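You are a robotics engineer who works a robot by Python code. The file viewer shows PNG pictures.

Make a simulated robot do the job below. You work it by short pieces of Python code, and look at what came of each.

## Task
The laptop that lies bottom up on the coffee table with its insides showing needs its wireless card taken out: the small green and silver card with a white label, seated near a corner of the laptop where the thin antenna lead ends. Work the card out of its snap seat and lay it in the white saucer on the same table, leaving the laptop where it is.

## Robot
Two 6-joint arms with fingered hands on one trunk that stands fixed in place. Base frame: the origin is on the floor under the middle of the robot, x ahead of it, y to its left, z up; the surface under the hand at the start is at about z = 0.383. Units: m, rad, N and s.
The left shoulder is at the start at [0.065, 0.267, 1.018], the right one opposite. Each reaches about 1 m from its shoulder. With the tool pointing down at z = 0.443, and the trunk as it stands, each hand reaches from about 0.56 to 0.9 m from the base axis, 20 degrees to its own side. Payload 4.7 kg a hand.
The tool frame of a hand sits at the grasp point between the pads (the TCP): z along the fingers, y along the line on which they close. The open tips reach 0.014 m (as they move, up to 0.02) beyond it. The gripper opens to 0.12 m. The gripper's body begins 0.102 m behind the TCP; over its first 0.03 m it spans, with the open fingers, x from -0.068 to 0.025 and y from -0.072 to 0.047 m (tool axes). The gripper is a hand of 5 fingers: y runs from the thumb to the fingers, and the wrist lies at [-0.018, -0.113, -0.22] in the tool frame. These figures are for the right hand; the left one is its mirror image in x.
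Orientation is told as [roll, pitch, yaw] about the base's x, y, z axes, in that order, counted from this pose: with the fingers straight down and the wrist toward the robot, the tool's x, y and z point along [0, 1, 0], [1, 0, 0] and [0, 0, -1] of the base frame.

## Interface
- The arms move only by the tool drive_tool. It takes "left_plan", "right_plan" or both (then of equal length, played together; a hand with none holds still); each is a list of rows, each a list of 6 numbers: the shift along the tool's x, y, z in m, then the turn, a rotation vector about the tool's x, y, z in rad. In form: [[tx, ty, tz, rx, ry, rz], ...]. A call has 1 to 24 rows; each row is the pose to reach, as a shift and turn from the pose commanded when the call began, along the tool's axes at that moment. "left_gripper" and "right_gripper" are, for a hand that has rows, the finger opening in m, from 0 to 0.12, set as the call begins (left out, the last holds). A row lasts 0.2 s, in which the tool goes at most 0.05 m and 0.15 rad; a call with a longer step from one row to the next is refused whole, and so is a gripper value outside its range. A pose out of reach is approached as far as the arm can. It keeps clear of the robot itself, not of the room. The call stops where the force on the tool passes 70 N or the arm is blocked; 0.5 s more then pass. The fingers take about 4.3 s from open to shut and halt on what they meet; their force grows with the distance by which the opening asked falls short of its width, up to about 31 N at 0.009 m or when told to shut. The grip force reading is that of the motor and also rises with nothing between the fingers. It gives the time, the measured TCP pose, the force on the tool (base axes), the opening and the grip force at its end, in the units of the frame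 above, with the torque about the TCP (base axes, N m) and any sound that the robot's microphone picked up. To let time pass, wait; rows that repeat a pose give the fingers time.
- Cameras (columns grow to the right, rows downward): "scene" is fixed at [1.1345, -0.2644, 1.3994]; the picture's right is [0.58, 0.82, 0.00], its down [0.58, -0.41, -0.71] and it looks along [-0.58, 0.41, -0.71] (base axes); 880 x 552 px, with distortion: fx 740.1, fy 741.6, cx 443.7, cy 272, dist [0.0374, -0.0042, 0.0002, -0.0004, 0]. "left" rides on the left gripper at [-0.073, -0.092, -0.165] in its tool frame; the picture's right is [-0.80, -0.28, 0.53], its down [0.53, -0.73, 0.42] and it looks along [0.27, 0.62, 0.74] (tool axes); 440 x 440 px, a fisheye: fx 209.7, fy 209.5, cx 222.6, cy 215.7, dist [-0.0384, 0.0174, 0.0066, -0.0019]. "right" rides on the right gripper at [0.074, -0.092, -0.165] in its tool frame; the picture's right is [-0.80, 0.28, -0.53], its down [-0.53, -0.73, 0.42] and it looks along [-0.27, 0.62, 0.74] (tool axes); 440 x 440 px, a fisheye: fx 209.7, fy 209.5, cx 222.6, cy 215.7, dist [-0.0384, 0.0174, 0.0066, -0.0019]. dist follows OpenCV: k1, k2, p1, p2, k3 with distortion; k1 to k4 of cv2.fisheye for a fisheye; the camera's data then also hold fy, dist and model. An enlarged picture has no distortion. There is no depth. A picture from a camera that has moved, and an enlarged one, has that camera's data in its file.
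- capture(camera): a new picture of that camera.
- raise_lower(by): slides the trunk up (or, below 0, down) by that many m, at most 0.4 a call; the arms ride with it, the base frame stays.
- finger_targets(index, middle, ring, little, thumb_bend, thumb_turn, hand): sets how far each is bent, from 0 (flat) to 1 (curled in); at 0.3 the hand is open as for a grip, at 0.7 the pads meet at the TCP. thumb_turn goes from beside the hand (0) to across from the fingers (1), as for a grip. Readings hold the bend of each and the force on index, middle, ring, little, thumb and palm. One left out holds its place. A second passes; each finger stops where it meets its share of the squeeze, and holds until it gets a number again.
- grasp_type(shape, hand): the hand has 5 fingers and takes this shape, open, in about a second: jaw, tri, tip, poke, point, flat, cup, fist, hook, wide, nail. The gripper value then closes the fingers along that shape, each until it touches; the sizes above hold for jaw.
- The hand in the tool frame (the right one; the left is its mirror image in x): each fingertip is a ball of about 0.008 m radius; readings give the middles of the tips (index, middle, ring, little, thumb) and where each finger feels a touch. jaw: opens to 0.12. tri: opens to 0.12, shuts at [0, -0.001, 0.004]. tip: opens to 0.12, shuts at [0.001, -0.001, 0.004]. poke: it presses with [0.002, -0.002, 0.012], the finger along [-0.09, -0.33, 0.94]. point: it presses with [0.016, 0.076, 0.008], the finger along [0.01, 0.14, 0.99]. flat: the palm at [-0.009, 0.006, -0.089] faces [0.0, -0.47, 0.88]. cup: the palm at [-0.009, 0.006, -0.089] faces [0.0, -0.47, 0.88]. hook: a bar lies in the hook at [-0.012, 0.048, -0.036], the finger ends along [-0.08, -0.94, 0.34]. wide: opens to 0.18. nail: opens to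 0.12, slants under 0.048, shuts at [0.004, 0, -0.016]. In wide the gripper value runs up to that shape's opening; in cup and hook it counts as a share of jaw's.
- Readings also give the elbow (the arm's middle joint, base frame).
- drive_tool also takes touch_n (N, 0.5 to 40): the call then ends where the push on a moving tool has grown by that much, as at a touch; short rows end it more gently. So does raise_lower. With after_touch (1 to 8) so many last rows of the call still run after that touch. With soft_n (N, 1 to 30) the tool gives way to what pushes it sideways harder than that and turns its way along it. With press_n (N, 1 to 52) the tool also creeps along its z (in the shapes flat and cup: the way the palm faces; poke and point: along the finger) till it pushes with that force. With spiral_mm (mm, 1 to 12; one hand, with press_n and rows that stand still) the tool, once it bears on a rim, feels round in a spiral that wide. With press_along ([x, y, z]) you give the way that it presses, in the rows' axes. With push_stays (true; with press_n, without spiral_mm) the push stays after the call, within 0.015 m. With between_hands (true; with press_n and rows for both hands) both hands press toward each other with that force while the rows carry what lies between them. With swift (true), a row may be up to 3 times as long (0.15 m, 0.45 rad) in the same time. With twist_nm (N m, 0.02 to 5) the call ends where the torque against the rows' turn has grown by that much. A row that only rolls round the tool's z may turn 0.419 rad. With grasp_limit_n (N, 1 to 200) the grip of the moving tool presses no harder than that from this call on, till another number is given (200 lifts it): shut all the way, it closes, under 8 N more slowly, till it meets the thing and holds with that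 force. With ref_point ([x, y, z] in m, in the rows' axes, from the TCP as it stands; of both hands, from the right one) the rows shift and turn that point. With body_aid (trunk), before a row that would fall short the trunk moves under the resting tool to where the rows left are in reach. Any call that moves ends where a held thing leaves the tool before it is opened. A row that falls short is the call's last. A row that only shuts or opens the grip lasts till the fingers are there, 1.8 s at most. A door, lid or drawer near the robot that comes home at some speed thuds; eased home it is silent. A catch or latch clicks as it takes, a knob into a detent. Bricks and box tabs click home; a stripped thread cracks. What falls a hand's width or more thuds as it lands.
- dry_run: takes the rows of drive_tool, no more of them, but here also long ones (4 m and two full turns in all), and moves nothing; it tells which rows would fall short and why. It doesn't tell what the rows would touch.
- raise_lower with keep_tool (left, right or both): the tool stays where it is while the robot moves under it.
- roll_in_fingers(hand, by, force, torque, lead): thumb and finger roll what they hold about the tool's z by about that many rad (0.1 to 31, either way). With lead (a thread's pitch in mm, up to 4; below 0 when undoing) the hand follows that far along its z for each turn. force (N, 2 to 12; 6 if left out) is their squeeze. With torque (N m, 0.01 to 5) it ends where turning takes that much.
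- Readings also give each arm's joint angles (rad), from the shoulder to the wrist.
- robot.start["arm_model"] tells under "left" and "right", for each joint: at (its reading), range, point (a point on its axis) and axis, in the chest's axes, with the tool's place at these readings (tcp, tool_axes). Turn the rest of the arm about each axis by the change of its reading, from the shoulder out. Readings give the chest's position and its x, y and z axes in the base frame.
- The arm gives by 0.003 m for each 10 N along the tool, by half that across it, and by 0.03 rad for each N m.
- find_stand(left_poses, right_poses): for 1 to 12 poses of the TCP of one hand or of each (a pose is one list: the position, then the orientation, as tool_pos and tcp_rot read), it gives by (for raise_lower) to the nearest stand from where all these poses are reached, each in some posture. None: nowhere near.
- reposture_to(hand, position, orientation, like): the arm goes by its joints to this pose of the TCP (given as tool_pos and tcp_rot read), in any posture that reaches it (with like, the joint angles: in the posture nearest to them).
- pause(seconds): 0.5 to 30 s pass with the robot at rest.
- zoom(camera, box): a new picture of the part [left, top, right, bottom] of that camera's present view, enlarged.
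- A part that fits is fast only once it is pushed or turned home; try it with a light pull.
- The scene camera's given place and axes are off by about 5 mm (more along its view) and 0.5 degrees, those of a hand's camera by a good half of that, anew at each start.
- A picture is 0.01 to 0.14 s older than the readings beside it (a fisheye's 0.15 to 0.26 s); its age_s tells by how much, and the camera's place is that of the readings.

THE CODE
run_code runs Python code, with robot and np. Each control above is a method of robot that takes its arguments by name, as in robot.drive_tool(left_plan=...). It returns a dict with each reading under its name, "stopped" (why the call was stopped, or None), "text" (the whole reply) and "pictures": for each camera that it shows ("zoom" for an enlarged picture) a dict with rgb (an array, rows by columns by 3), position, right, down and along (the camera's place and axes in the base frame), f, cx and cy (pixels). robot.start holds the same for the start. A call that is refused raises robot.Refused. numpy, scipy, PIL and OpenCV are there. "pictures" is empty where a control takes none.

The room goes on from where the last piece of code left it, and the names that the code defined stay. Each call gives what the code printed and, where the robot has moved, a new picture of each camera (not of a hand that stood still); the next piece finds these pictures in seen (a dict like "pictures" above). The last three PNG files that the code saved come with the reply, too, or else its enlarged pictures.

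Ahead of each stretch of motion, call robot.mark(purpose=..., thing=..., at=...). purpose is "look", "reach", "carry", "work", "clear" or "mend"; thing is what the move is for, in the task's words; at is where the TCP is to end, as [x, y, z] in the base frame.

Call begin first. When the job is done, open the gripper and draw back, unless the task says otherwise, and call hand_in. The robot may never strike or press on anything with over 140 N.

Request:
begin()

```text
The code runs in /workdir/runs/start0.
time_s: 0.0
left_tool_pos: [0.4625, 0.5013, 0.7557]
left_tcp_rot: [-0.001, 0.0, -0.001]
left_contact_force: [-0.4, -0.1, -0.8]
left_ft_torque: [-0.02, -0.01, 0.01]
left_gripper_width: 0.1196
left_grip_force: 0.1
left_shape: jaw
left_bend: [0.3, 0.3, 0.3, 0.3, 0.3, 0.97]
left_finger forces: [0.0, 0.1, 0.0, 0.0, 0.0, 0.0]
left_fingertips: [[-0.0073, 0.0675, 0.0041], [0.0134, 0.0672, 0.0042], [0.0333, 0.0692, -0.0004], [0.0513, 0.0672, -0.0222], [0.0004, -0.0692, 0.0041]]
left_joint angles: [-0.218, 1.656, 0.0, 2.297, 0.99, -0.888, 0.909]
left_elbow: [0.0782, 0.6941, 1.0484]
right_tool_pos: [0.7284, -0.2644, 0.8446]
right_tcp_rot: [0.001, 0.001, 0.001]
right_contact_force: [-0.4, 0.6, 0.3]
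right_ft_torque: [-0.01, -0.01, -0.03]
right_gripper_width: 0.1194
right_grip_force: 0.1
right_shape: jaw
right_bend: [0.3, 0.3, 0.3, 0.3, 0.3, 0.97]
right_finger forces: [0.0, 0.0, 0.1, 0.0, 0.0, 0.1]
right_fingertips: [[0.0073, 0.0685, 0.0042], [-0.0128, 0.0675, 0.0054], [-0.0337, 0.0683, 0.0003], [-0.0511, 0.0671, -0.022], [0.0004, -0.0693, 0.0026]]
right_joint angles: [0.887, 0.382, 0.0, 1.796, 0.353, -1.993, 0.316]
right_elbow: [0.4396, -0.3714, 0.8043]
trunk travel left (down, up): [-0.494, 0.446]
chest position: [0.0035, 0.0007, 1.0169]
chest axes: [[1.0, -0.0001, -0.0036], [0.0001, 1.0, -0.0014], [0.0036, 0.0014, 1.0]]
at 0 s; pictures: scene, right, left
```

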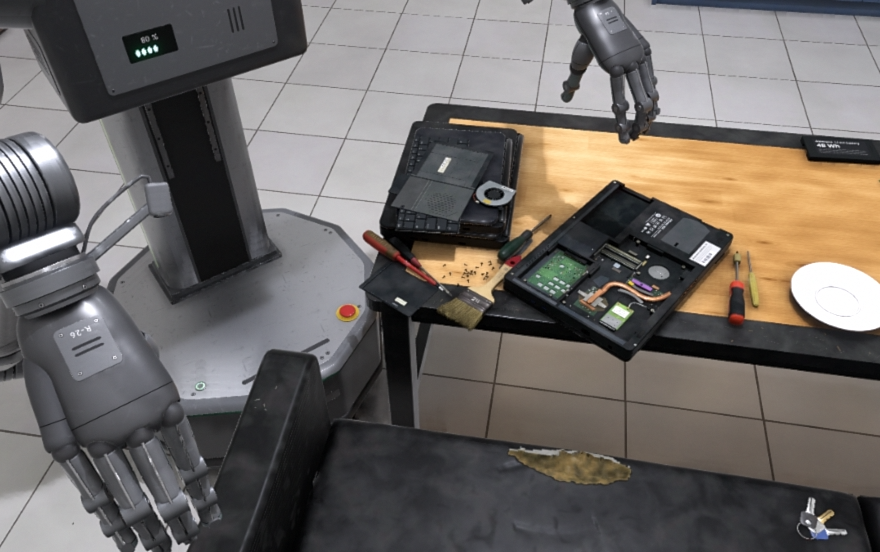

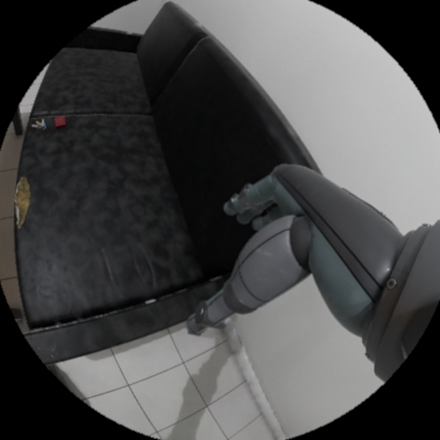

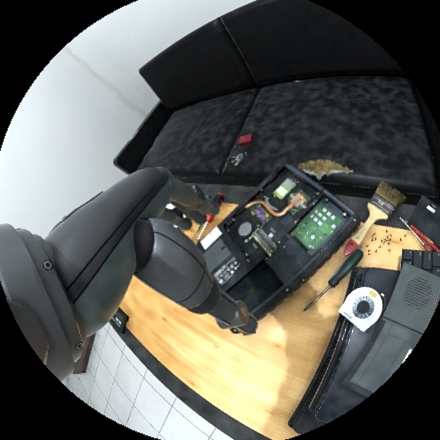

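```python
from PIL import Image
import cv2
print(robot.start.keys())
for k,p in robot.start['pictures'].items():
    print(k,{a:b for a,b in p.items() if a!='rgb'})
z1=robot.zoom(camera='scene',box=[490,170,750,370])
z2=robot.zoom(camera='scene',box=[570,275,670,355])
z3=robot.zoom(camera='left',box=[250,155,330,235])
for z in (z1,z2,z3):
    p=z['pictures']['zoom']; print(p['rgb'].shape,{a:b for a,b in p.items() if a!='rgb'})
print(robot.start['arm_model'])
```

```text
dict_keys(['stopped', 'text', 'time_s', 'left_tool_pos', 'left_tcp_rot', 'left_contact_force', 'left_ft_torque', 'left_gripper_width', 'left_grip_force', 'left_shape', 'left_bend', 'left_finger forces', 'left_fingertips', 'left_joint angles', 'left_elbow', 'right_tool_pos', 'right_tcp_rot', 'right_contact_force', 'right_ft_torque', 'right_gripper_width', 'right_grip_force', 'right_shape', 'right_bend', 'right_finger forces', 'right_fingertips', 'right_joint angles', 'right_elbow', 'trunk travel left (down, up)', 'chest position', 'chest axes', 'pictures', 'arm_model'])
scene {'position': array([ 1.1345, -0.2644,  1.3994]), 'right': array([0.5752, 0.818 , 0.    ]), 'down': array([ 0.5779, -0.4063, -0.7078]), 'along': array([-0.579 ,  0.4071, -0.7064]), 'f': 740.1, 'cx': 443.7, 'cy': 272.0, 'fy': 741.6, 'dist': array([ 0.0374, -0.0042,  0.0002, -0.0004,  0.    ]), 'model': 'radial', 'age_s': 0.092}
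right {'position': array([ 0.6353, -0.1911,  1.0102]), 'right': array([ 0.2808, -0.8032,  0.5254]), 'down': array([-0.7326, -0.533 , -0.4233]), 'along': array([ 0.62  , -0.266 , -0.7381]), 'f': 209.7, 'cx': 222.6, 'cy': 215.7, 'fy': 209.5, 'dist': array([-0.0384,  0.0174,  0.0066, -0.0019]), 'model': 'fisheye', 'age_s': 0.18}
left {'position': array([0.3717, 0.4278, 0.921 ]), 'right': array([-0.2805, -0.8044, -0.5237]), 'down': array([-0.7328,  0.5319, -0.4244]), 'along': array([ 0.62  ,  0.2647, -0.7386]), 'f': 209.7, 'cx': 222.6, 'cy': 215.7, 'fy': 209.5, 'dist': array([-0.0384,  0.0174,  0.0066, -0.0019]), 'model': 'fisheye', 'age_s': 0.19}
(548, 880, 3) {'position': array([ 1.1345, -0.2644,  1.3994]), 'right': array([0.5752, 0.818 , 0.    ]), 'down': array([ 0.5779, -0.4063, -0.7078]), 'along': array([-0.579 ,  0.4071, -0.7064]), 'f': 2035.0, 'cx': -42.4, 'cy': 279.6, 'age_s': 0.092}
(548, 880, 3) {'position': array([ 1.1345, -0.2644,  1.3994]), 'right': array([0.5752, 0.818 , 0.    ]), 'down': array([ 0.5779, -0.4063, -0.7078]), 'along': array([-0.579 ,  0.4071, -0.7064]), 'f': 5085.5, 'cx': -768.6, 'cy': -20.3, 'age_s': 0.092}
(440, 440, 3) {'position': array([0.3717, 0.4278, 0.921 ]), 'right': array([-0.2805, -0.8044, -0.5237]), 'down': array([-0.7328,  0.5319, -0.4244]), 'along': array([ 0.62  ,  0.2647, -0.7386]), 'f': 962.2, 'cx': -127.0, 'cy': 330.6, 'age_s': 0.19}
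{'left': {'at': [-0.21747, 1.65597, 0.0, 2.2972, 0.98995, -0.88872, 0.90879], 'range': [[-1.15192, 2.96706], [-0.40143, 2.56563], [0.0, 0.0], [0.03491, 2.51327], [-2.86234, 2.86234], [-2.00713, 2.00713], [-3.00197, 3.00197]], 'point': [[0.0664, 0.1898, 0.0008], [0.0615, 0.2652, 0.0014], [0.0556, 0.3927, 0.0131], [0.0734, 0.692, 0.0338], [0.1727, 0.6536, 0.0095], [0.3415, 0.5177, -0.0375], [0.3749, 0.5177, -0.0812]], 'axis': [[0.0011, -0.9549, -0.2969], [0.9772, 0.0641, -0.2026], [0.0, 0.0, 0.0], [-0.2074, 0.0796, -0.975], [-0.7613, 0.6128, 0.212], [-0.6274, -0.6136, -0.4794], [-0.607, -0.0002, 0.7947]], 'slides': [False, False, False, False, False, False, False], 'tcp': [0.4563, 0.5, -0.2571], 'tool_axes': [[0.001, 1.0, 0.0011], [1.0, -0.001, 0.0065], [0.0065, 0.0011, -1.0]]}, 'right': {'at': [0.88733, 0.38258, 0.0, 1.79612, 0.35221, -1.99299, 0.31556], 'range': [[-1.15192, 2.96706], [-0.40143, 2.56563], [0.0, 0.0], [0.03491, 2.51327], [-2.86234, 2.86234], [-2.00713, 2.00713], [-3.00197, 3.00197]], 'point': [[0.0664, -0.1927, 0.0003], [0.0836, -0.2658, 0.0081], [0.1829, -0.2996, -0.0655], [0.4348, -0.3711, -0.2131], [0.5097, -0.3485, -0.1368], [0.6072, -0.2861, 0.0523], [0.6406, -0.2859, 0.0086]], 'axis': [[-0.0011, -0.9558, 0.2942], [-0.6288, -0.2281, -0.7434], [0.0, 0.0, 0.0], [-0.0652, -0.9372, 0.3427], [0.4397, 0.2813, 0.8529], [0.2478, -0.9508, 0.1858], [0.6072, 0.003, -0.7945]], 'slides': [False, False, False, False, False, False, False], 'tcp': [0.7221, -0.2675, -0.1672], 'tool_axes': [[-0.0013, 1.0, 0.0028], [1.0, 0.0013, 0.0068], [0.0068, 0.0028, -1.0]]}}
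at 0 s; pictures: 002_zoom.png, 003_zoom.png, 004_zoom.png
```

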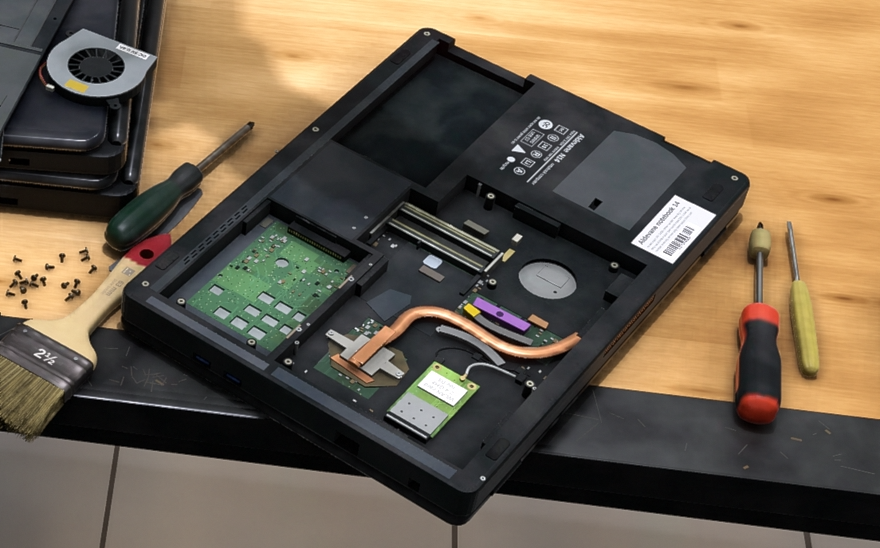

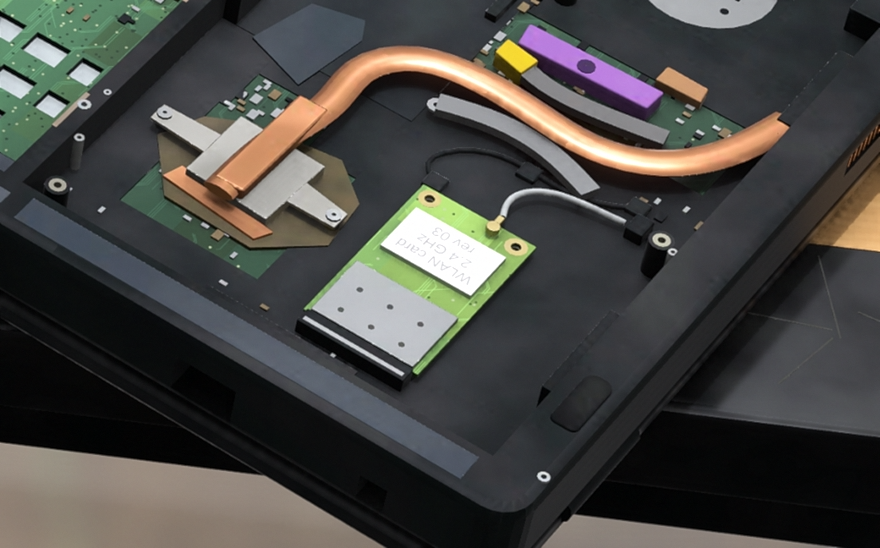

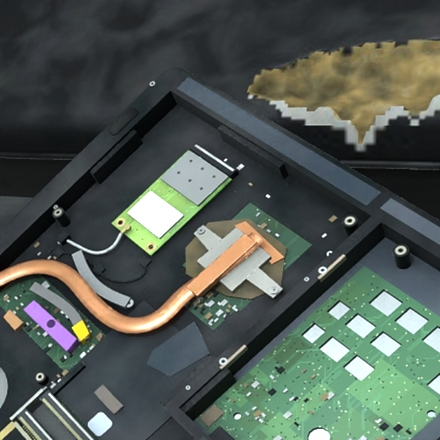

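```python
za=robot.zoom(camera='scene',box=[592,295,642,335])['pictures']['zoom']
zb=robot.zoom(camera='left',box=[270,172,302,204])['pictures']['zoom']
zc=robot.zoom(camera='scene',box=[740,230,880,350])['pictures']['zoom']
for p in (za,zb,zc):
    print(p['rgb'].shape,{a:b for a,b in p.items() if a!='rgb'})
```

```text
(548, 880, 3) {'position': array([ 1.1345, -0.2644,  1.3994]), 'right': array([0.5752, 0.818 , 0.    ]), 'down': array([ 0.5779, -0.4063, -0.7078]), 'along': array([-0.579 ,  0.4071, -0.7064]), 'f': 10171.0, 'cx': -1936.7, 'cy': -314.6, 'age_s': 0.092}
(440, 440, 3) {'position': array([0.3717, 0.4278, 0.921 ]), 'right': array([-0.2805, -0.8044, -0.5237]), 'down': array([-0.7328,  0.5319, -0.4244]), 'along': array([ 0.62  ,  0.2647, -0.7386]), 'f': 1641.4, 'cx': -303.5, 'cy': 450.7, 'age_s': 0.19}
(548, 880, 3) {'position': array([ 1.1345, -0.2644,  1.3994]), 'right': array([0.5752, 0.818 , 0.    ]), 'down': array([ 0.5779, -0.4063, -0.7078]), 'along': array([-0.579 ,  0.4071, -0.7064]), 'f': 3408.9, 'cx': -1190.7, 'cy': 191.9, 'age_s': 0.092}
at 0 s; pictures: 005_zoom.png, 006_zoom.png, 007_zoom.png
```

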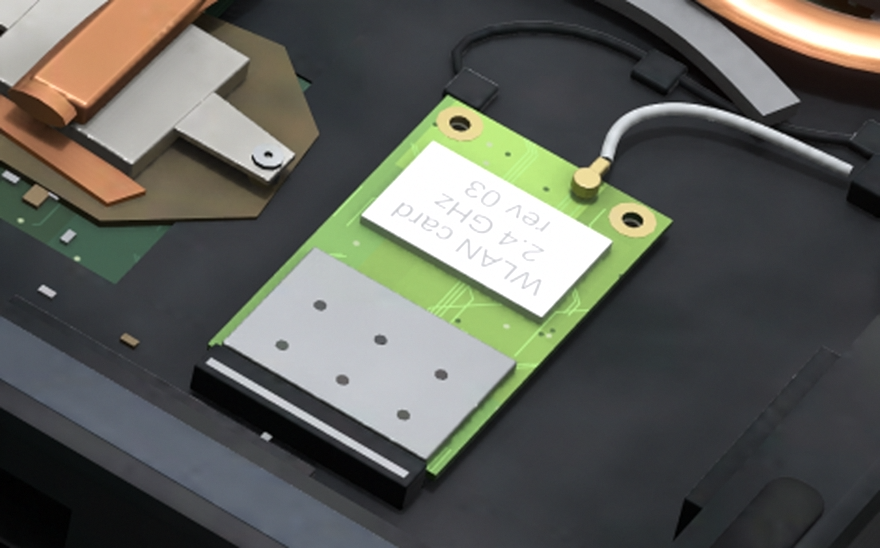

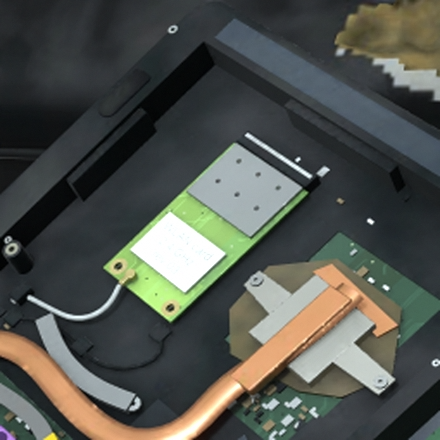

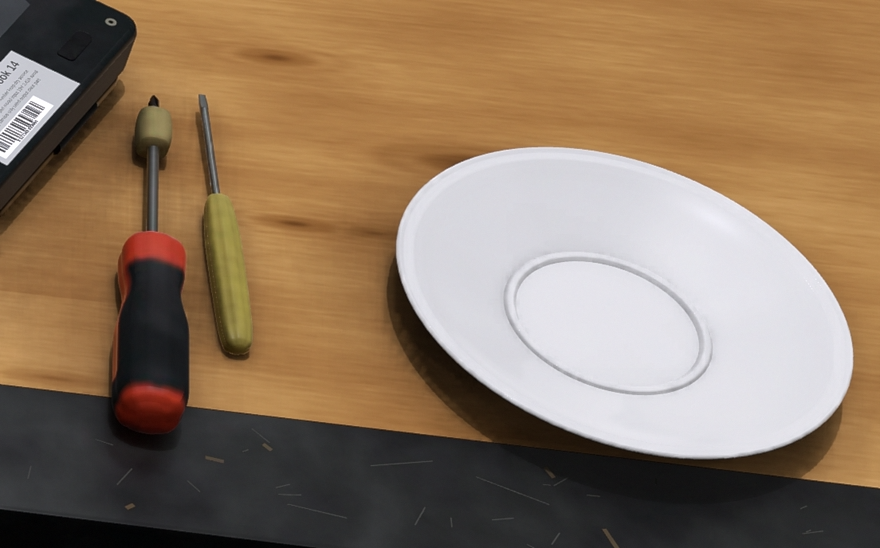

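```python
def ray(p,u,v):
    if p.get('model')=='fisheye':
        K=np.array([[p['f'],0,p['cx']],[0,p['fy'],p['cy']],[0,0,1.]])
        x,y=cv2.fisheye.undistortPoints(np.array([[[u,v]]],float),K,np.array(p['dist'],float))[0,0]
    elif p.get('model')=='radial':
        K=np.array([[p['f'],0,p['cx']],[0,p['fy'],p['cy']],[0,0,1.]])
        x,y=cv2.undistortPoints(np.array([[[u,v]]],float),K,np.array(p['dist'],float))[0,0]
    else:
        x,y=(u-p['cx'])/p['f'],(v-p['cy'])/p['f']
    d=x*np.array(p['right'])+y*np.array(p['down'])+np.array(p['along'])
    return np.array(p['position'],float),d/np.linalg.norm(d)
def proj(p,X):
    d=np.array(X,float)-p['position']
    c=np.array([d@p['right'],d@p['down'],d@p['along']])
    if p.get('model')=='fisheye':
        K=np.array([[p['f'],0,p['cx']],[0,p['fy'],p['cy']],[0,0,1.]])
        return cv2.fisheye.projectPoints(c.reshape(1,1,3),np.zeros(3),np.zeros(3),K,np.array(p['dist'],float))[0].ravel()
    if p.get('model')=='radial':
        K=np.array([[p['f'],0,p['cx']],[0,p['fy'],p['cy']],[0,0,1.]])
        return cv2.projectPoints(c.reshape(1,1,3),np.zeros(3),np.zeros(3),K,np.array(p['dist'],float))[0].ravel()
    return np.array([p['cx']+p['f']*c[0]/c[2],p['cy']+p['f']*c[1]/c[2]])
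def tri(*obs):
    A=np.zeros((3,3));b=np.zeros(3);rs=[]
    for p,u,v in obs:
        o,d=ray(p,u,v);M=np.eye(3)-np.outer(d,d);A+=M;b+=M@o;rs.append((o,M))
    X=np.linalg.solve(A,b)
    return X,[np.linalg.norm(M@(X-o)) for o,M in rs]
def onz(p,u,v,z):
    o,d=ray(p,u,v);return o+d*(z-o[2])/d[2]
np.set_printoptions(precision=4,suppress=True)
pairs={'holeA':((459,123),(170,307.5)),'holeB':((632,219),(118,266.5)),'cornB':((672,219),(103.5,267.5)),'cornA':((447,97),(171,323)),
'plug':((586,178),(130,274)),'lab1':((435,142),(192,294)),'lab2':((611,241),(134,252)),'lab3':((541,316),(170,211.5)),'lab4':((361,215),(226,253)),
'sh1':((316,248),(253,238)),'sh2':((516,364),(188,191)),'sh3':((427,459),(235,142)),'sh4':((224,342),(302,186)),'screw':((267,154),(257,281)),
'bar1':((208,361),(311,177)),'bar2':((408,475),(246,134))}
P={}
for k,(a,b) in pairs.items():
    P[k],e=tri((za,*a),(zb,*b));print(k,P[k],np.round(e,4))
Z2=z2['pictures']['zoom'];Z3=z3['pictures']['zoom'];Z1=z1['pictures']['zoom']
print('corner screw',tri((Z2,544,477),(zb,172.5,29.5)))
print('post',tri((Z2,659,241),(zb,12,249)))
print('small chip floor',tri((za,47,291),(zb,371,222)),tri((za,129,340),(zb,340,201)))
for z in (0.383,0.39,0.40):
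    print(z,onz(zc,608,323,z),onz(zc,625,303,z))
```

```text
holeA [0.6437 0.4204 0.5348] [0.0015 0.0015]
holeB [0.6657 0.426  0.5346] [0.0013 0.0013]
cornB [0.6683 0.4296 0.5346] [0.0012 0.0012]
cornA [0.6396 0.4225 0.5342] [0.0014 0.0014]
plug [0.6594 0.4244 0.5369] [0.0013 0.0013]
lab1 [0.6442 0.4145 0.5352] [0.0003 0.0003]
lab2 [0.6669 0.4206 0.5352] [0.0008 0.0008]
lab3 [0.6711 0.4059 0.5359] [0.0014 0.0014]
lab4 [0.6483 0.4002 0.536 ] [0.0015 0.0015]
sh1 [0.6485 0.3925 0.5353] [0.0011 0.0011]
sh2 [0.6743 0.3988 0.5353] [0.0012 0.0012]
sh3 [0.6792 0.3805 0.5359] [0.0016 0.0016]
sh4 [0.6535 0.374  0.536 ] [0.0017 0.0017]
screw [0.6352 0.398  0.5358] [0.0015 0.0015]
bar1 [0.6545 0.3707 0.5358] [0.0017 0.0017]
bar2 [0.6796 0.377  0.5358] [0.0015 0.0015]
corner screw (array([0.722 , 0.3759, 0.543 ]), [np.float64(0.0014522151662045375), np.float64(0.0014522151662043677)])
post (array([0.6869, 0.4483, 0.5416]), [np.float64(0.0013039012056423028), np.float64(0.0013039012056424877)])
small chip floor (array([0.6342, 0.3657, 0.5322]), [np.float64(0.0016834830658973784), np.float64(0.0016834830658973403)]) (array([0.6451, 0.3683, 0.5323]), [np.float64(0.001805421609373761), np.float64(0.0018054216093737717)])
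0.383 [0.7836 0.876  0.383 ] [0.7809 0.8915 0.383 ]
0.39 [0.786  0.8681 0.39  ] [0.7833 0.8835 0.39  ]
0.4 [0.7895 0.8569 0.4   ] [0.7868 0.8721 0.4   ]
at 0 s; pictures: none, as the robot has not moved
```

```python
zd=robot.zoom(camera='left',box=[290,180,430,320])['pictures']['zoom']
ze=robot.zoom(camera='scene',box=[420,200,580,310])['pictures']['zoom']
zf=robot.zoom(camera='left',box=[150,170,240,260])['pictures']['zoom']
```

```text
at 0 s; pictures: 008_zoom.png, 009_zoom.png, 010_zoom.png
```

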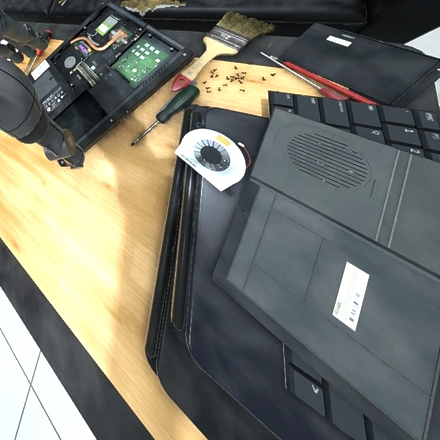

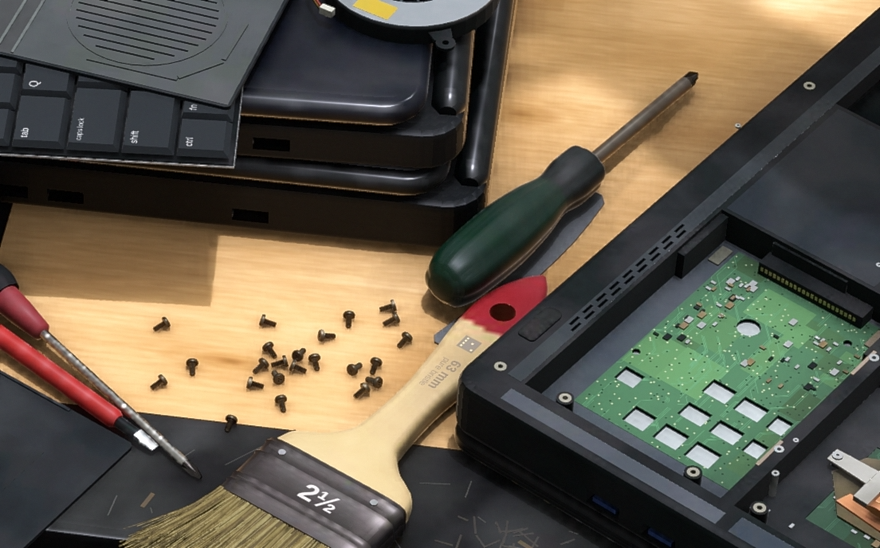

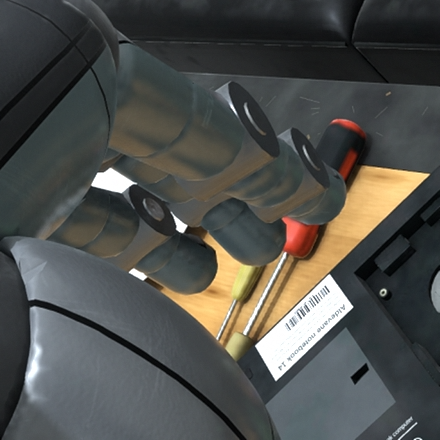

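```python
def projN(p,X):
    d=X.reshape(-1,3)-p['position']
    c=np.stack([d@p['right'],d@p['down'],d@p['along']],1)
    if p.get('model')=='fisheye':
        K=np.array([[p['f'],0,p['cx']],[0,p['fy'],p['cy']],[0,0,1.]])
        return cv2.fisheye.projectPoints(c.reshape(-1,1,3),np.zeros(3),np.zeros(3),K,np.array(p['dist'],float))[0].reshape(-1,2)
    if p.get('model')=='radial':
        K=np.array([[p['f'],0,p['cx']],[0,p['fy'],p['cy']],[0,0,1.]])
        return cv2.projectPoints(c.reshape(-1,1,3),np.zeros(3),np.zeros(3),K,np.array(p['dist'],float))[0].reshape(-1,2)
    return np.stack([p['cx']+p['f']*c[:,0]/c[:,2],p['cy']+p['f']*c[:,1]/c[:,2]],1)
def top(p,C,w,half,n=700,grid=0.01):
    w=np.array(w,float);l=np.cross([0,0,1],w)
    s=np.linspace(-half,half,n)
    U,V=np.meshgrid(s,-s)
    X=np.array(C)+U[...,None]*w+V[...,None]*l
    uv=projN(p,X).reshape(n,n,2).astype(np.float32)
    im=cv2.remap(np.ascontiguousarray(p['rgb']),uv[...,0],uv[...,1],cv2.INTER_CUBIC)
    im=(255*(im/255.)**0.7).astype(np.uint8)
    ov=im.copy()
    k=int(half/grid+1e-6)
    for i in range(-k,k+1):
        q=int(round((i*grid+half)/(2*half)*(n-1)))
        cv2.line(ov,(q,0),(q,n),(0,255,255),1);cv2.line(ov,(0,q),(n,q),(0,255,255),1)
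    im=cv2.addWeighted(im,0.8,ov,0.2,0)
    for i in range(-k,k+1):
        q=int(round((i*grid+half)/(2*half)*(n-1)))
        cv2.putText(im,str(int(round(i*grid*1000))),(q,12),0,0.4,(255,255,0),1);cv2.putText(im,str(int(round(-i*grid*1000))),(0,q),0,0.4,(255,255,0),1)
    return im
ang=np.radians(14.2);W=np.array([np.cos(ang),np.sin(ang),0]);L=np.cross([0,0,1],W)
C=(P['cornA']+P['cornB'])/2-L*0.025;print(C)
Image.fromarray(np.hstack([top(Z2,C,W,0.07),top(Z3,C,W,0.07)])).save('top1.png')
S0=robot.start['pictures']['scene']
Image.fromarray(top(S0,[0.6,0.55,0.51],[1,0,0],0.4,900,0.1)).save('top2.png')
```

```text
[0.6601 0.4018 0.5344]
at 0 s; pictures: top1.png, top2.png
```

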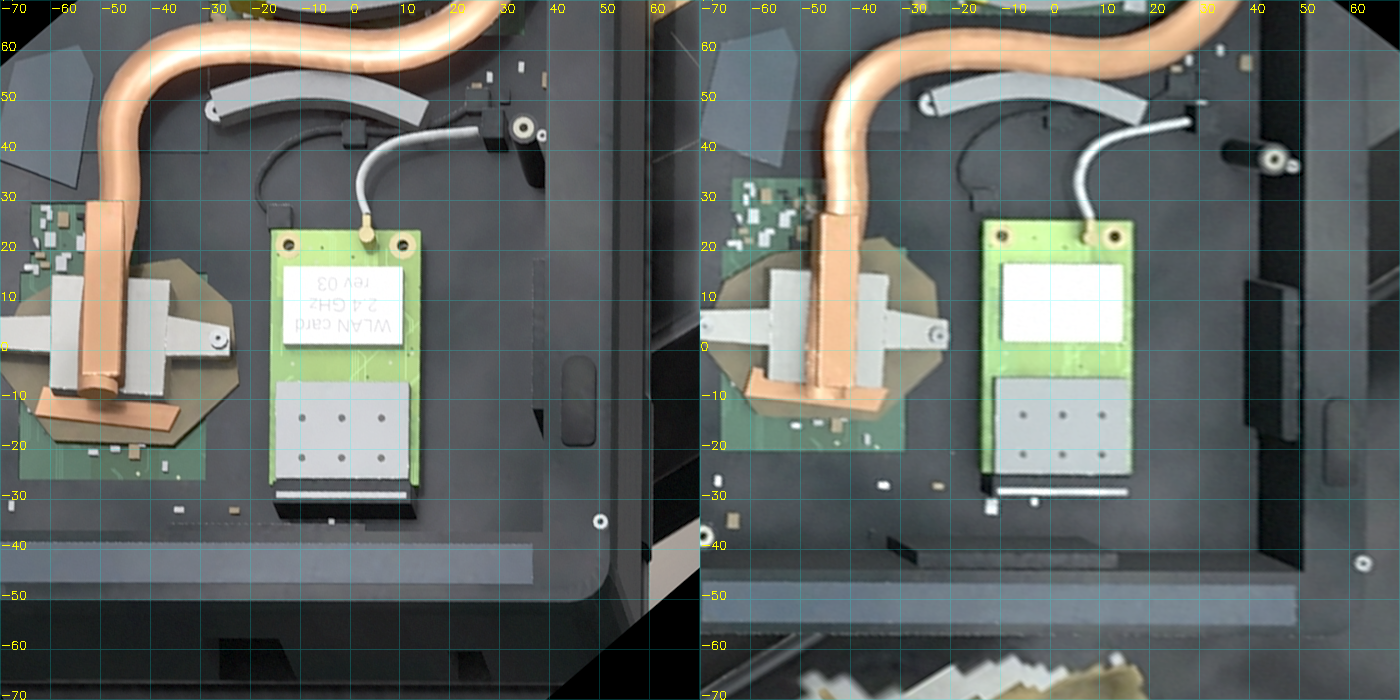

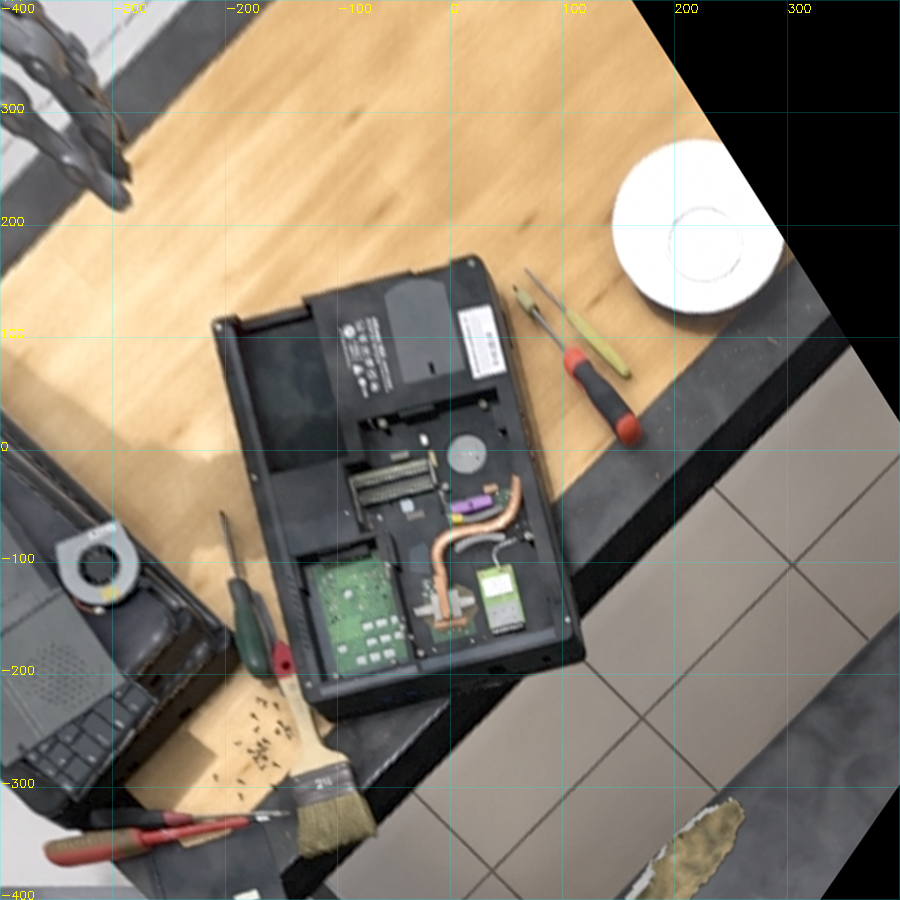

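```python
zg=robot.zoom(camera='left',box=[360,220,410,270])['pictures']['zoom']
print(tri((ze,696,74),(zd,132,145)))
print(tri((zc,153,105),(zf,237,350)))
Ct=np.array([0.45,0.27,0.50])
Image.fromarray(np.hstack([top(ze,Ct,[1,0,0],0.07),top(zg,Ct,[1,0,0],0.07)])).save('top1.png')
```

```text
(array([0.4079, 0.4869, 0.5216]), [np.float64(0.0011064193288585174), np.float64(0.0011064193288586137)])
(array([0.6722, 0.6635, 0.5318]), [np.float64(0.0033259326459801103), np.float64(0.0033259326459802387)])
at 0 s; pictures: top1.png
```

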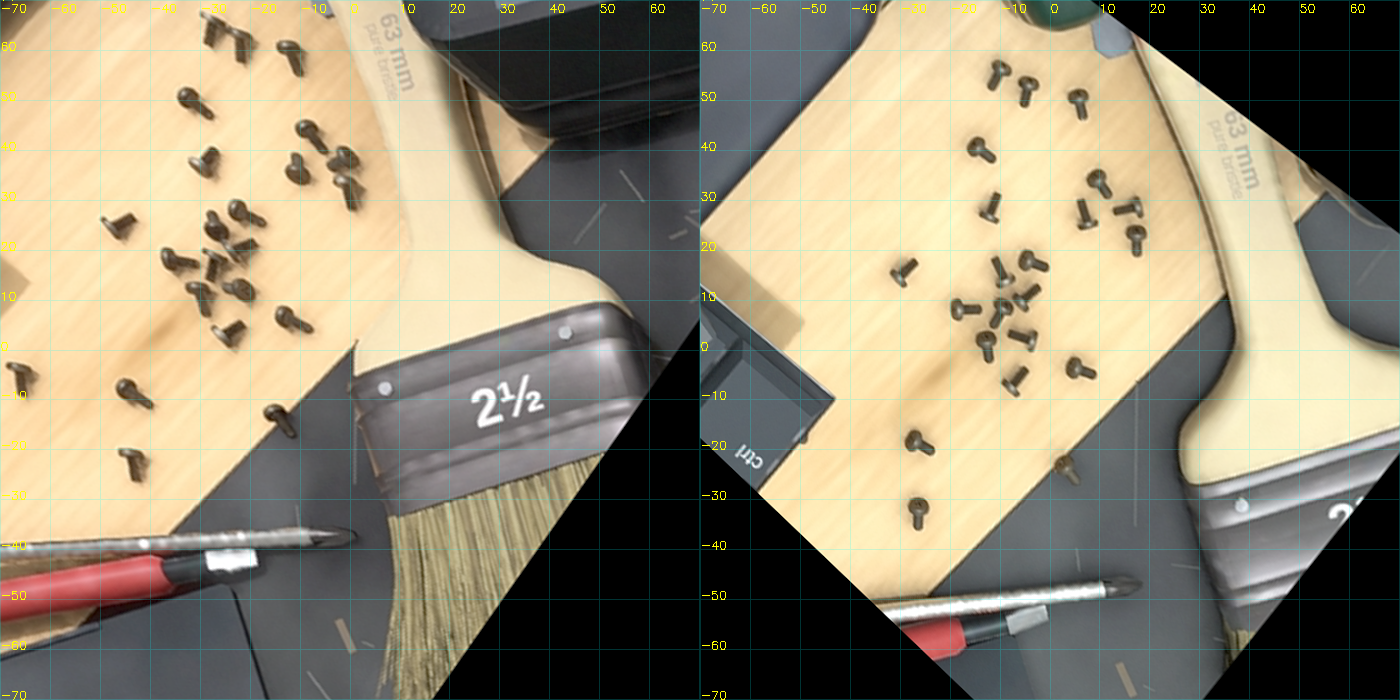

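```python
def tri_top(pa,a,pb,b,Cc,w=[1,0,0]):
    w=np.array(w,float);l=np.cross([0,0,1],w)
    return tri((pa,*proj(pa,Cc+a[0]*1e-3*w+a[1]*1e-3*l)),(pb,*proj(pb,Cc+b[0]*1e-3*w+b[1]*1e-3*l)))
print(tri_top(ze,(-44.7,-7.8),zg,(-27,-18.2),Ct),tri_top(ze,(-32.4,50.4),zg,(-14.6,40.6),Ct),tri_top(ze,(-37,3.5),zg,(-22.5,-4.5),Ct))
# saucer rim circle
rim=[(397,250),(430,180),(545,147),(700,183),(800,255),(853,355),(810,432),(700,459),(560,430),(450,350)]
inner=[(504,297),(575,252),(660,275),(713,347),(645,395),(555,368)]
def circ(pts):
    pts=np.array(pts)[:,:2];A=np.c_[2*pts,np.ones(len(pts))];s=np.linalg.lstsq(A,(pts**2).sum(1),rcond=None)[0];return s[:2],np.sqrt(s[2]+s[0]**2+s[1]**2)
for z in (0.52,0.524,0.528,0.532,0.536,0.54):
    print(z,circ([onz(zc,*q,z) for q in rim]),circ([onz(zc,*q,z) for q in inner]))
from scipy.spatial.transform import Rotation as Rot
R0=np.array([[0,1,0],[1,0,0],[0,0,-1.]]).T
def Rof(rpy): return Rot.from_euler('xyz',rpy).as_matrix()@R0
def rel(p0,Rr0,p1,Rr1): return list(Rr0.T@(np.array(p1)-np.array(p0)))+list(Rot.from_matrix(Rr0.T@Rr1).as_rotvec())
g=[0.657,0.415,0.545,0,0,ang]
for yaw in (ang,0.4,0.55,0.7):
    s=[0.832,0.72,0.53,0,0,yaw]
    r=robot.find_stand(left_poses=[g,[0.657,0.415,0.62,0,0,ang],s,[0.832,0.72,0.59,0,0,yaw]]);print(yaw,r['text'])
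p0=robot.start['left_tool_pos'];Rr=Rof(robot.start['left_tcp_rot'])
print(robot.dry_run(left_plan=[rel(p0,Rr,g[:3],Rof(g[3:]))])['text'])
print(robot.dry_run(left_plan=[rel(p0,Rr,g[:3],Rof(g[3:])),rel(p0,Rr,[0.832,0.72,0.53],Rof([0,0,0.5]))])['text'])
```

```text
(array([0.4193, 0.2555, 0.5142]), [np.float64(0.0029107744131823756), np.float64(0.0029107744131822433)]) (array([0.4313, 0.3126, 0.5147]), [np.float64(0.00273717256030136), np.float64(0.0027371725603013985)]) (array([0.4243, 0.2681, 0.5115]), [np.float64(0.002487221203788548), np.float64(0.0024872212037884396)])
0.52 (array([0.8258, 0.7374]), np.float64(0.07552557232602203)) (array([0.8306, 0.723 ]), np.float64(0.03453138672131358))
0.524 (array([0.8272, 0.7329]), np.float64(0.07518204004343945)) (array([0.8319, 0.7185]), np.float64(0.034374318780771004))
0.528 (array([0.8286, 0.7283]), np.float64(0.07483850776084496)) (array([0.8333, 0.714 ]), np.float64(0.03421725084027689))
0.532 (array([0.83  , 0.7237]), np.float64(0.07449497547827566)) (array([0.8347, 0.7095]), np.float64(0.0340601828997553))
0.536 (array([0.8314, 0.7192]), np.float64(0.07415144319568623)) (array([0.8361, 0.705 ]), np.float64(0.03390311495924517))
0.54 (array([0.8328, 0.7146]), np.float64(0.07380791091310196)) (array([0.8375, 0.7005]), np.float64(0.03374604701874334))
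0.24783675378319478 by: None
0.4 by: None
0.55 by: None
0.7 by: None
every row is in reach
left fingertips at the last pose, as now bent (base frame): [[0.722, 0.425, 0.542], [0.717, 0.445, 0.541], [0.713, 0.464, 0.546], [0.707, 0.481, 0.568], [0.588, 0.399, 0.543]]
left hand would fall short: row 2 (row 2: the arm is stretched; short by 0.061 m and 0.052 rad; the last pose is in reach with the trunk moved by -0.3 m; with body_aid the robot looks for a place from which the rows are in reach)
left fingertips at the last pose, as now bent (base frame): [[0.893, 0.747, 0.527], [0.883, 0.764, 0.526], [0.874, 0.782, 0.531], [0.864, 0.797, 0.553], [0.769, 0.687, 0.528]]
at 0 s; pictures: scene
```

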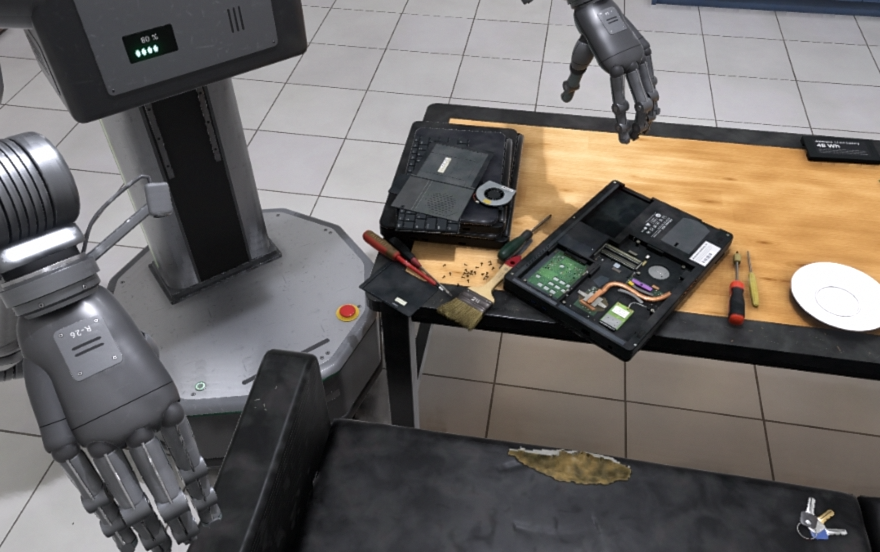

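```python
from scipy.optimize import least_squares
AM=robot.start['arm_model']
chest=np.array(robot.start['chest position']);CA=np.array(robot.start['chest axes']).T
def fk(h,q,dz=0):
    m=AM[h];pts=[np.array(x,float) for x in m['point']];ax=[np.array(x,float) for x in m['axis']]
    R=np.eye(3);t=np.zeros(3);js=[]
    for i in range(7):
        js.append(R@pts[i]+t)
        if np.linalg.norm(ax[i])<0.5: continue
        Ri=Rot.from_rotvec(ax[i]/np.linalg.norm(ax[i])*(q[i]-m['at'][i])).as_matrix()
        t=R@(pts[i]-Ri@pts[i])+t;R=R@Ri
    c=chest+[0,0,dz]
    return c+CA@(R@np.array(m['tcp'])+t),CA@R@np.array(m['tool_axes']).T,[c+CA@j for j in js]
idx=[0,1,3,4,5,6]
def ik(h,p,Rt,dz=0,q0=None):
    m=AM[h];q0=np.array(m['at'] if q0 is None else q0,float);rg=np.array(m['range'])[idx]
    def f(x):
        q=np.zeros(7);q[idx]=x;pp,RR,_=fk(h,q,dz);return np.r_[pp-p,0.3*Rot.from_matrix(RR@Rt.T).as_rotvec()]
    r=least_squares(f,np.clip(q0[idx],rg[:,0]+1e-3,rg[:,1]-1e-3),bounds=(rg[:,0],rg[:,1]));q=np.zeros(7);q[idx]=r.x;return q,np.linalg.norm(r.fun)
print(fk('left',robot.start['left_joint angles'])[:2])
for dz in (0,-0.1,-0.2,-0.3):
    print('dz',dz,'grasp',ik('left',np.array(g[:3]),Rof(g[3:]),dz))
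    for pitch in (0,-0.15,-0.3,-0.45):
        for yaw in (0.25,0.55):
            q,e=ik('left',np.array([0.83,0.722,0.535]),Rof([0,pitch,yaw]),dz);print('   ',pitch,yaw,q,round(e,4))
```

```text
(array([0.4589, 0.5003, 0.7573]), array([[ 0.0009,  1.    ,  0.0028],
       [ 1.    , -0.0009, -0.0008],
       [-0.0009,  0.0028, -1.    ]]))
dz 0 grasp (array([ 0.3051,  0.4403,  0.    ,  1.7109,  0.232 , -1.3873,  0.3779]), np.float64(1.525930936982275e-11))
    0 0.25 [ 0.9202  0.7269  0.      0.1706  0.833  -0.6109 -0.4662] 0.0531
    0 0.55 [ 0.9376  0.6947  0.      0.1707  0.4866 -0.5841  0.0637] 0.0441
    -0.15 0.25 [ 0.8858  0.7237  0.      0.1706  1.0157 -0.4922 -0.6166] 0.0363
    -0.15 0.55 [ 0.91    0.681   0.      0.1707  0.4821 -0.4393  0.0744] 0.0252
    -0.3 0.25 [ 0.8462  0.7166  0.      0.1706  1.3174 -0.381  -0.8853] 0.0236
    -0.3 0.55 [ 0.8765  0.6635  0.      0.1707  0.4594 -0.2755  0.1047] 0.0102
    -0.45 0.25 [ 0.8028  0.7044  0.      0.1707  1.8214 -0.31   -1.3566] 0.0159
    -0.45 0.55 [ 0.8374  0.6417  0.      0.1707  0.2844 -0.0933  0.2881] 0.0006
dz -0.1 grasp (array([ 0.401 ,  0.542 ,  0.    ,  1.8614,  0.3311, -1.6212,  0.4496]), np.float64(9.652218668996532e-11))
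    0 0.25 [ 1.0365  0.7931  0.      0.1705  0.774  -0.7708 -0.4347] 0.0282
    0 0.55 [ 1.0566  0.7581  0.      0.1705  0.4756 -0.7471  0.0332] 0.0186
    -0.15 0.25 [ 1.0018  0.7948  0.      0.1705  0.9232 -0.654  -0.5469] 0.0084
    -0.15 0.55 [ 0.9333  0.7521  0.      0.3771  0.4486 -0.706   0.1303] 0.0
    -0.3 0.25 [ 0.8113  0.7999  0.      0.4795  0.9563 -0.599  -0.4259] 0.0
    -0.3 0.55 [ 0.7545  0.7471  0.      0.682   0.3443 -0.6754  0.3217] 0.0
    -0.45 0.25 [ 0.6824  0.7967  0.      0.6505  1.0092 -0.4636 -0.3937] 0.0
    -0.45 0.55 [ 0.6531  0.7322  0.      0.8148  0.1941 -0.566   0.4908] 0.0
dz -0.2 grasp (array([ 0.5395,  0.6531,  0.    ,  1.9445,  0.4621, -1.8207,  0.5315]), np.float64(4.942744420502732e-09))
    0 0.25 [ 1.1647  0.853   0.      0.1703  0.7048 -0.9226 -0.406 ] 0.0144
    0 0.55 [ 1.1861  0.816   0.      0.1705  0.4392 -0.9029  0.0155] 0.0047
    -0.15 0.25 [ 0.9753  0.8692  0.      0.4836  0.7862 -0.9099 -0.3007] 0.0
    -0.15 0.55 [ 0.9174  0.8273  0.      0.6688  0.4367 -0.9834  0.2146] 0.0
    -0.3 0.25 [ 0.7986  0.8856  0.      0.7501  0.8233 -0.8153 -0.1801] 0.0
    -0.3 0.55 [ 0.7784  0.8292  0.      0.8848  0.3776 -0.9081  0.3458] 0.0
    -0.45 0.25 [ 0.6807  0.8904  0.      0.8897  0.8374 -0.6619 -0.1139] 0.0
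    -0.45 0.55 [ 0.6765  0.8212  0.      1.015   0.2713 -0.7954  0.4745] 0.0
dz -0.3 grasp (array([ 0.7127,  0.7544,  0.    ,  1.9585,  0.6044, -1.9831,  0.6012]), np.float64(4.5734157008813644e-11))
    0 0.25 [ 1.3019  0.9032  0.      0.1702  0.6263 -1.0564 -0.3802] 0.0112
    0 0.55 [ 1.323   0.8651  0.      0.1703  0.3845 -1.0401  0.0048] 0.0016
    -0.15 0.25 [ 1.0625  0.9305  0.      0.5754  0.7378 -1.0821 -0.2331] 0.0
    -0.15 0.55 [ 1.0173  0.888   0.      0.7332  0.4406 -1.1526  0.2037] 0.0
    -0.3 0.25 [ 0.8865  0.9574  0.      0.8328  0.7972 -0.9846 -0.1141] 0.0
    -0.3 0.55 [ 0.8735  0.8996  0.      0.9561  0.4148 -1.0801  0.3241] 0.0
    -0.45 0.25 [ 0.7578  0.9737  0.      0.9859  0.8148 -0.8327 -0.0286] 0.0
    -0.45 0.55 [ 0.7625  0.9018  0.      1.1018  0.3419 -0.9715  0.4388] 0.0
at 0 s; pictures: none, as the robot has not moved
```

```python
R0p=robot.start['pictures']['right']
zr=robot.zoom(camera='right',box=[0,200,200,400])['pictures']['zoom']
zs=robot.zoom(camera='scene',box=[150,320,480,552])['pictures']['zoom']
im=cv2.resize((255*(R0p['rgb']/255.)**0.55).astype(np.uint8),(1100,1100),interpolation=cv2.INTER_CUBIC)
Image.fromarray(im).save('r.png')
Image.fromarray(cv2.resize((255*(zr['rgb']/255.)**0.55).astype(np.uint8),(880,880))).save('r2.png')
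Image.fromarray((255*(zs['rgb']/255.)**0.7).astype(np.uint8)).save('r3.png')
print(fk('right',robot.start['right_joint angles'])[2])
```

```text
[array([ 0.0699, -0.192 ,  1.0172]), array([ 0.0871, -0.2651,  1.0251]), array([ 0.1861, -0.299 ,  0.9511]), array([ 0.4374, -0.3705,  0.8026]), array([ 0.5126, -0.3479,  0.8785]), array([ 0.6109, -0.2852,  1.0671]), array([ 0.6441, -0.285 ,  1.0233])]
at 0 s; pictures: r.png, r2.png, r3.png
```

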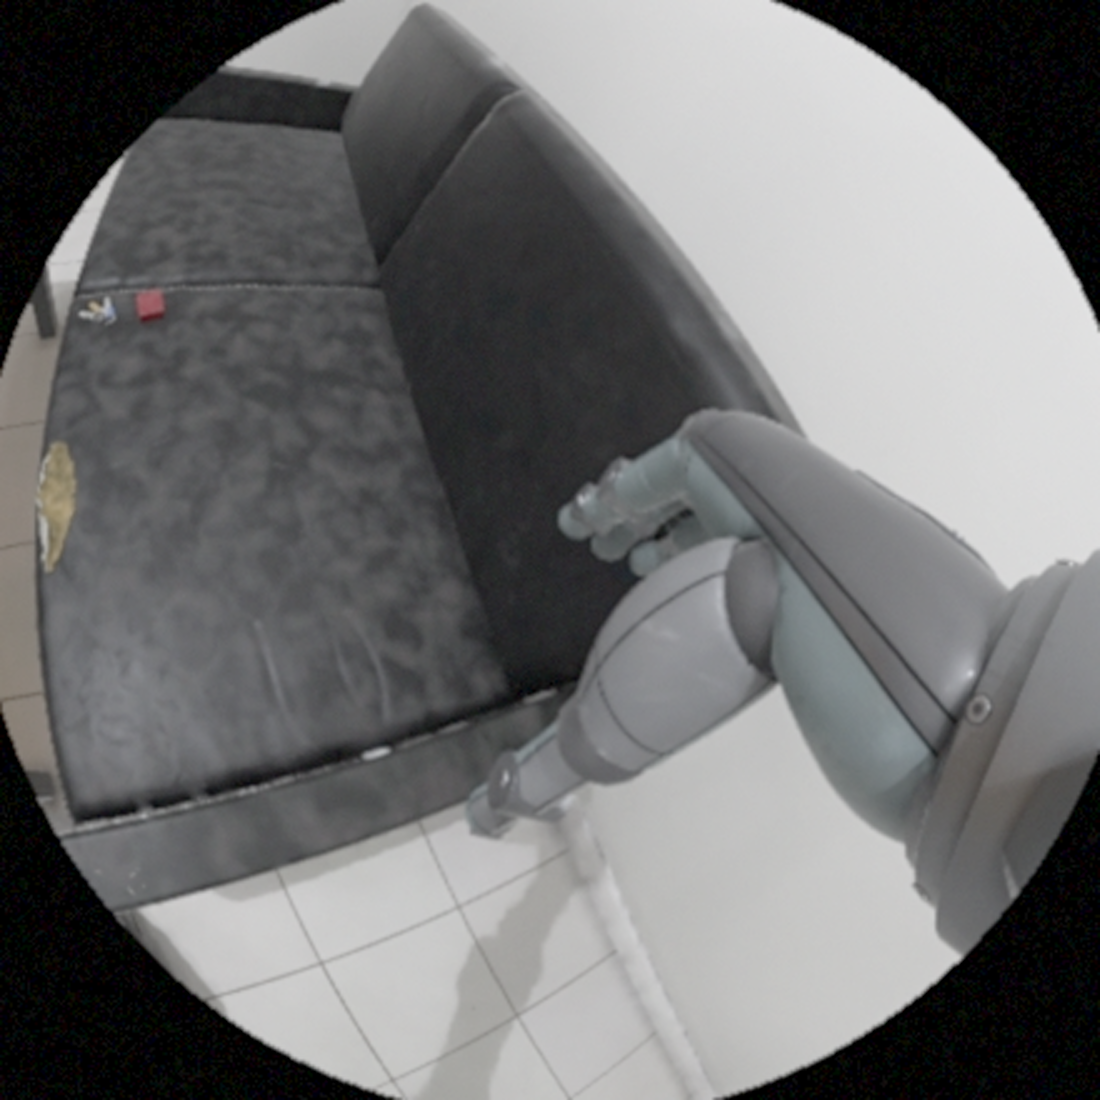

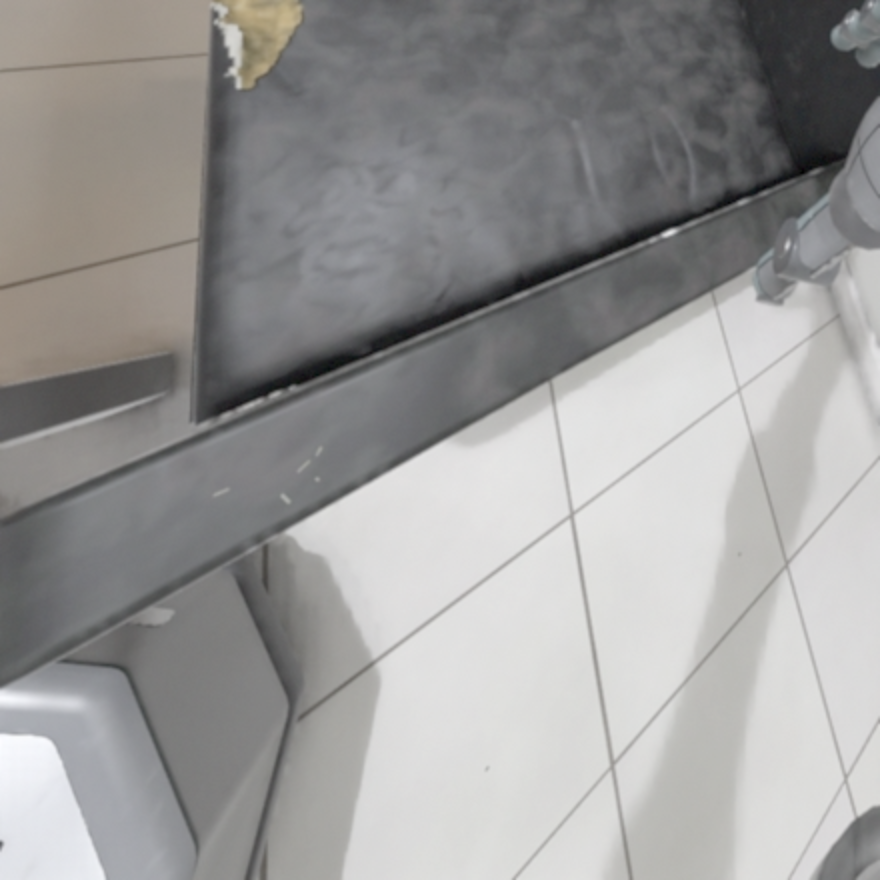

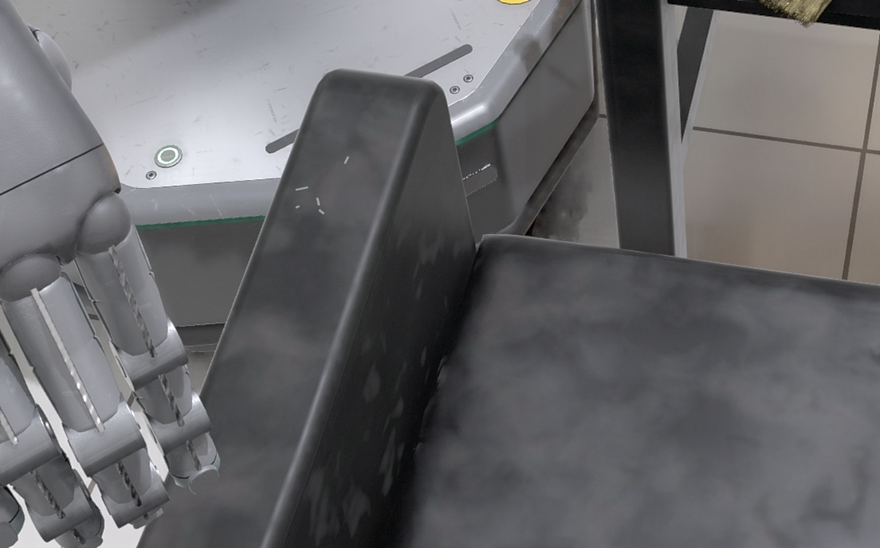

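```python
X,e=tri((zs,347,160),(zr,221/2,492/2));print(X,e)
print(tri((zs,302,188),(zr,285/2,498/2)))
for uv in ((110,910),(280,868),(465,808)): print(onz(R0p,uv[0]/2.5,uv[1]/2.5,X[2]))
for uv in ((515,700),(385,290)): print(onz(R0p,uv[0]/2.5,uv[1]/2.5,0.383))
```

```text
[ 0.4848 -0.0996  0.5423] [np.float64(0.0028240321436653086), np.float64(0.0028240321436652583)]
(array([ 0.4871, -0.1298,  0.5416]), [np.float64(0.0025553467242623563), np.float64(0.002555346724262342)])
[ 0.4604 -0.1236  0.5423]
[ 0.5726 -0.2378  0.5423]
[ 0.6966 -0.3704  0.5423]
[ 0.884  -0.4443  0.383 ]
[1.4491 0.0981 0.383 ]
at 0 s; pictures: none, as the robot has not moved
```

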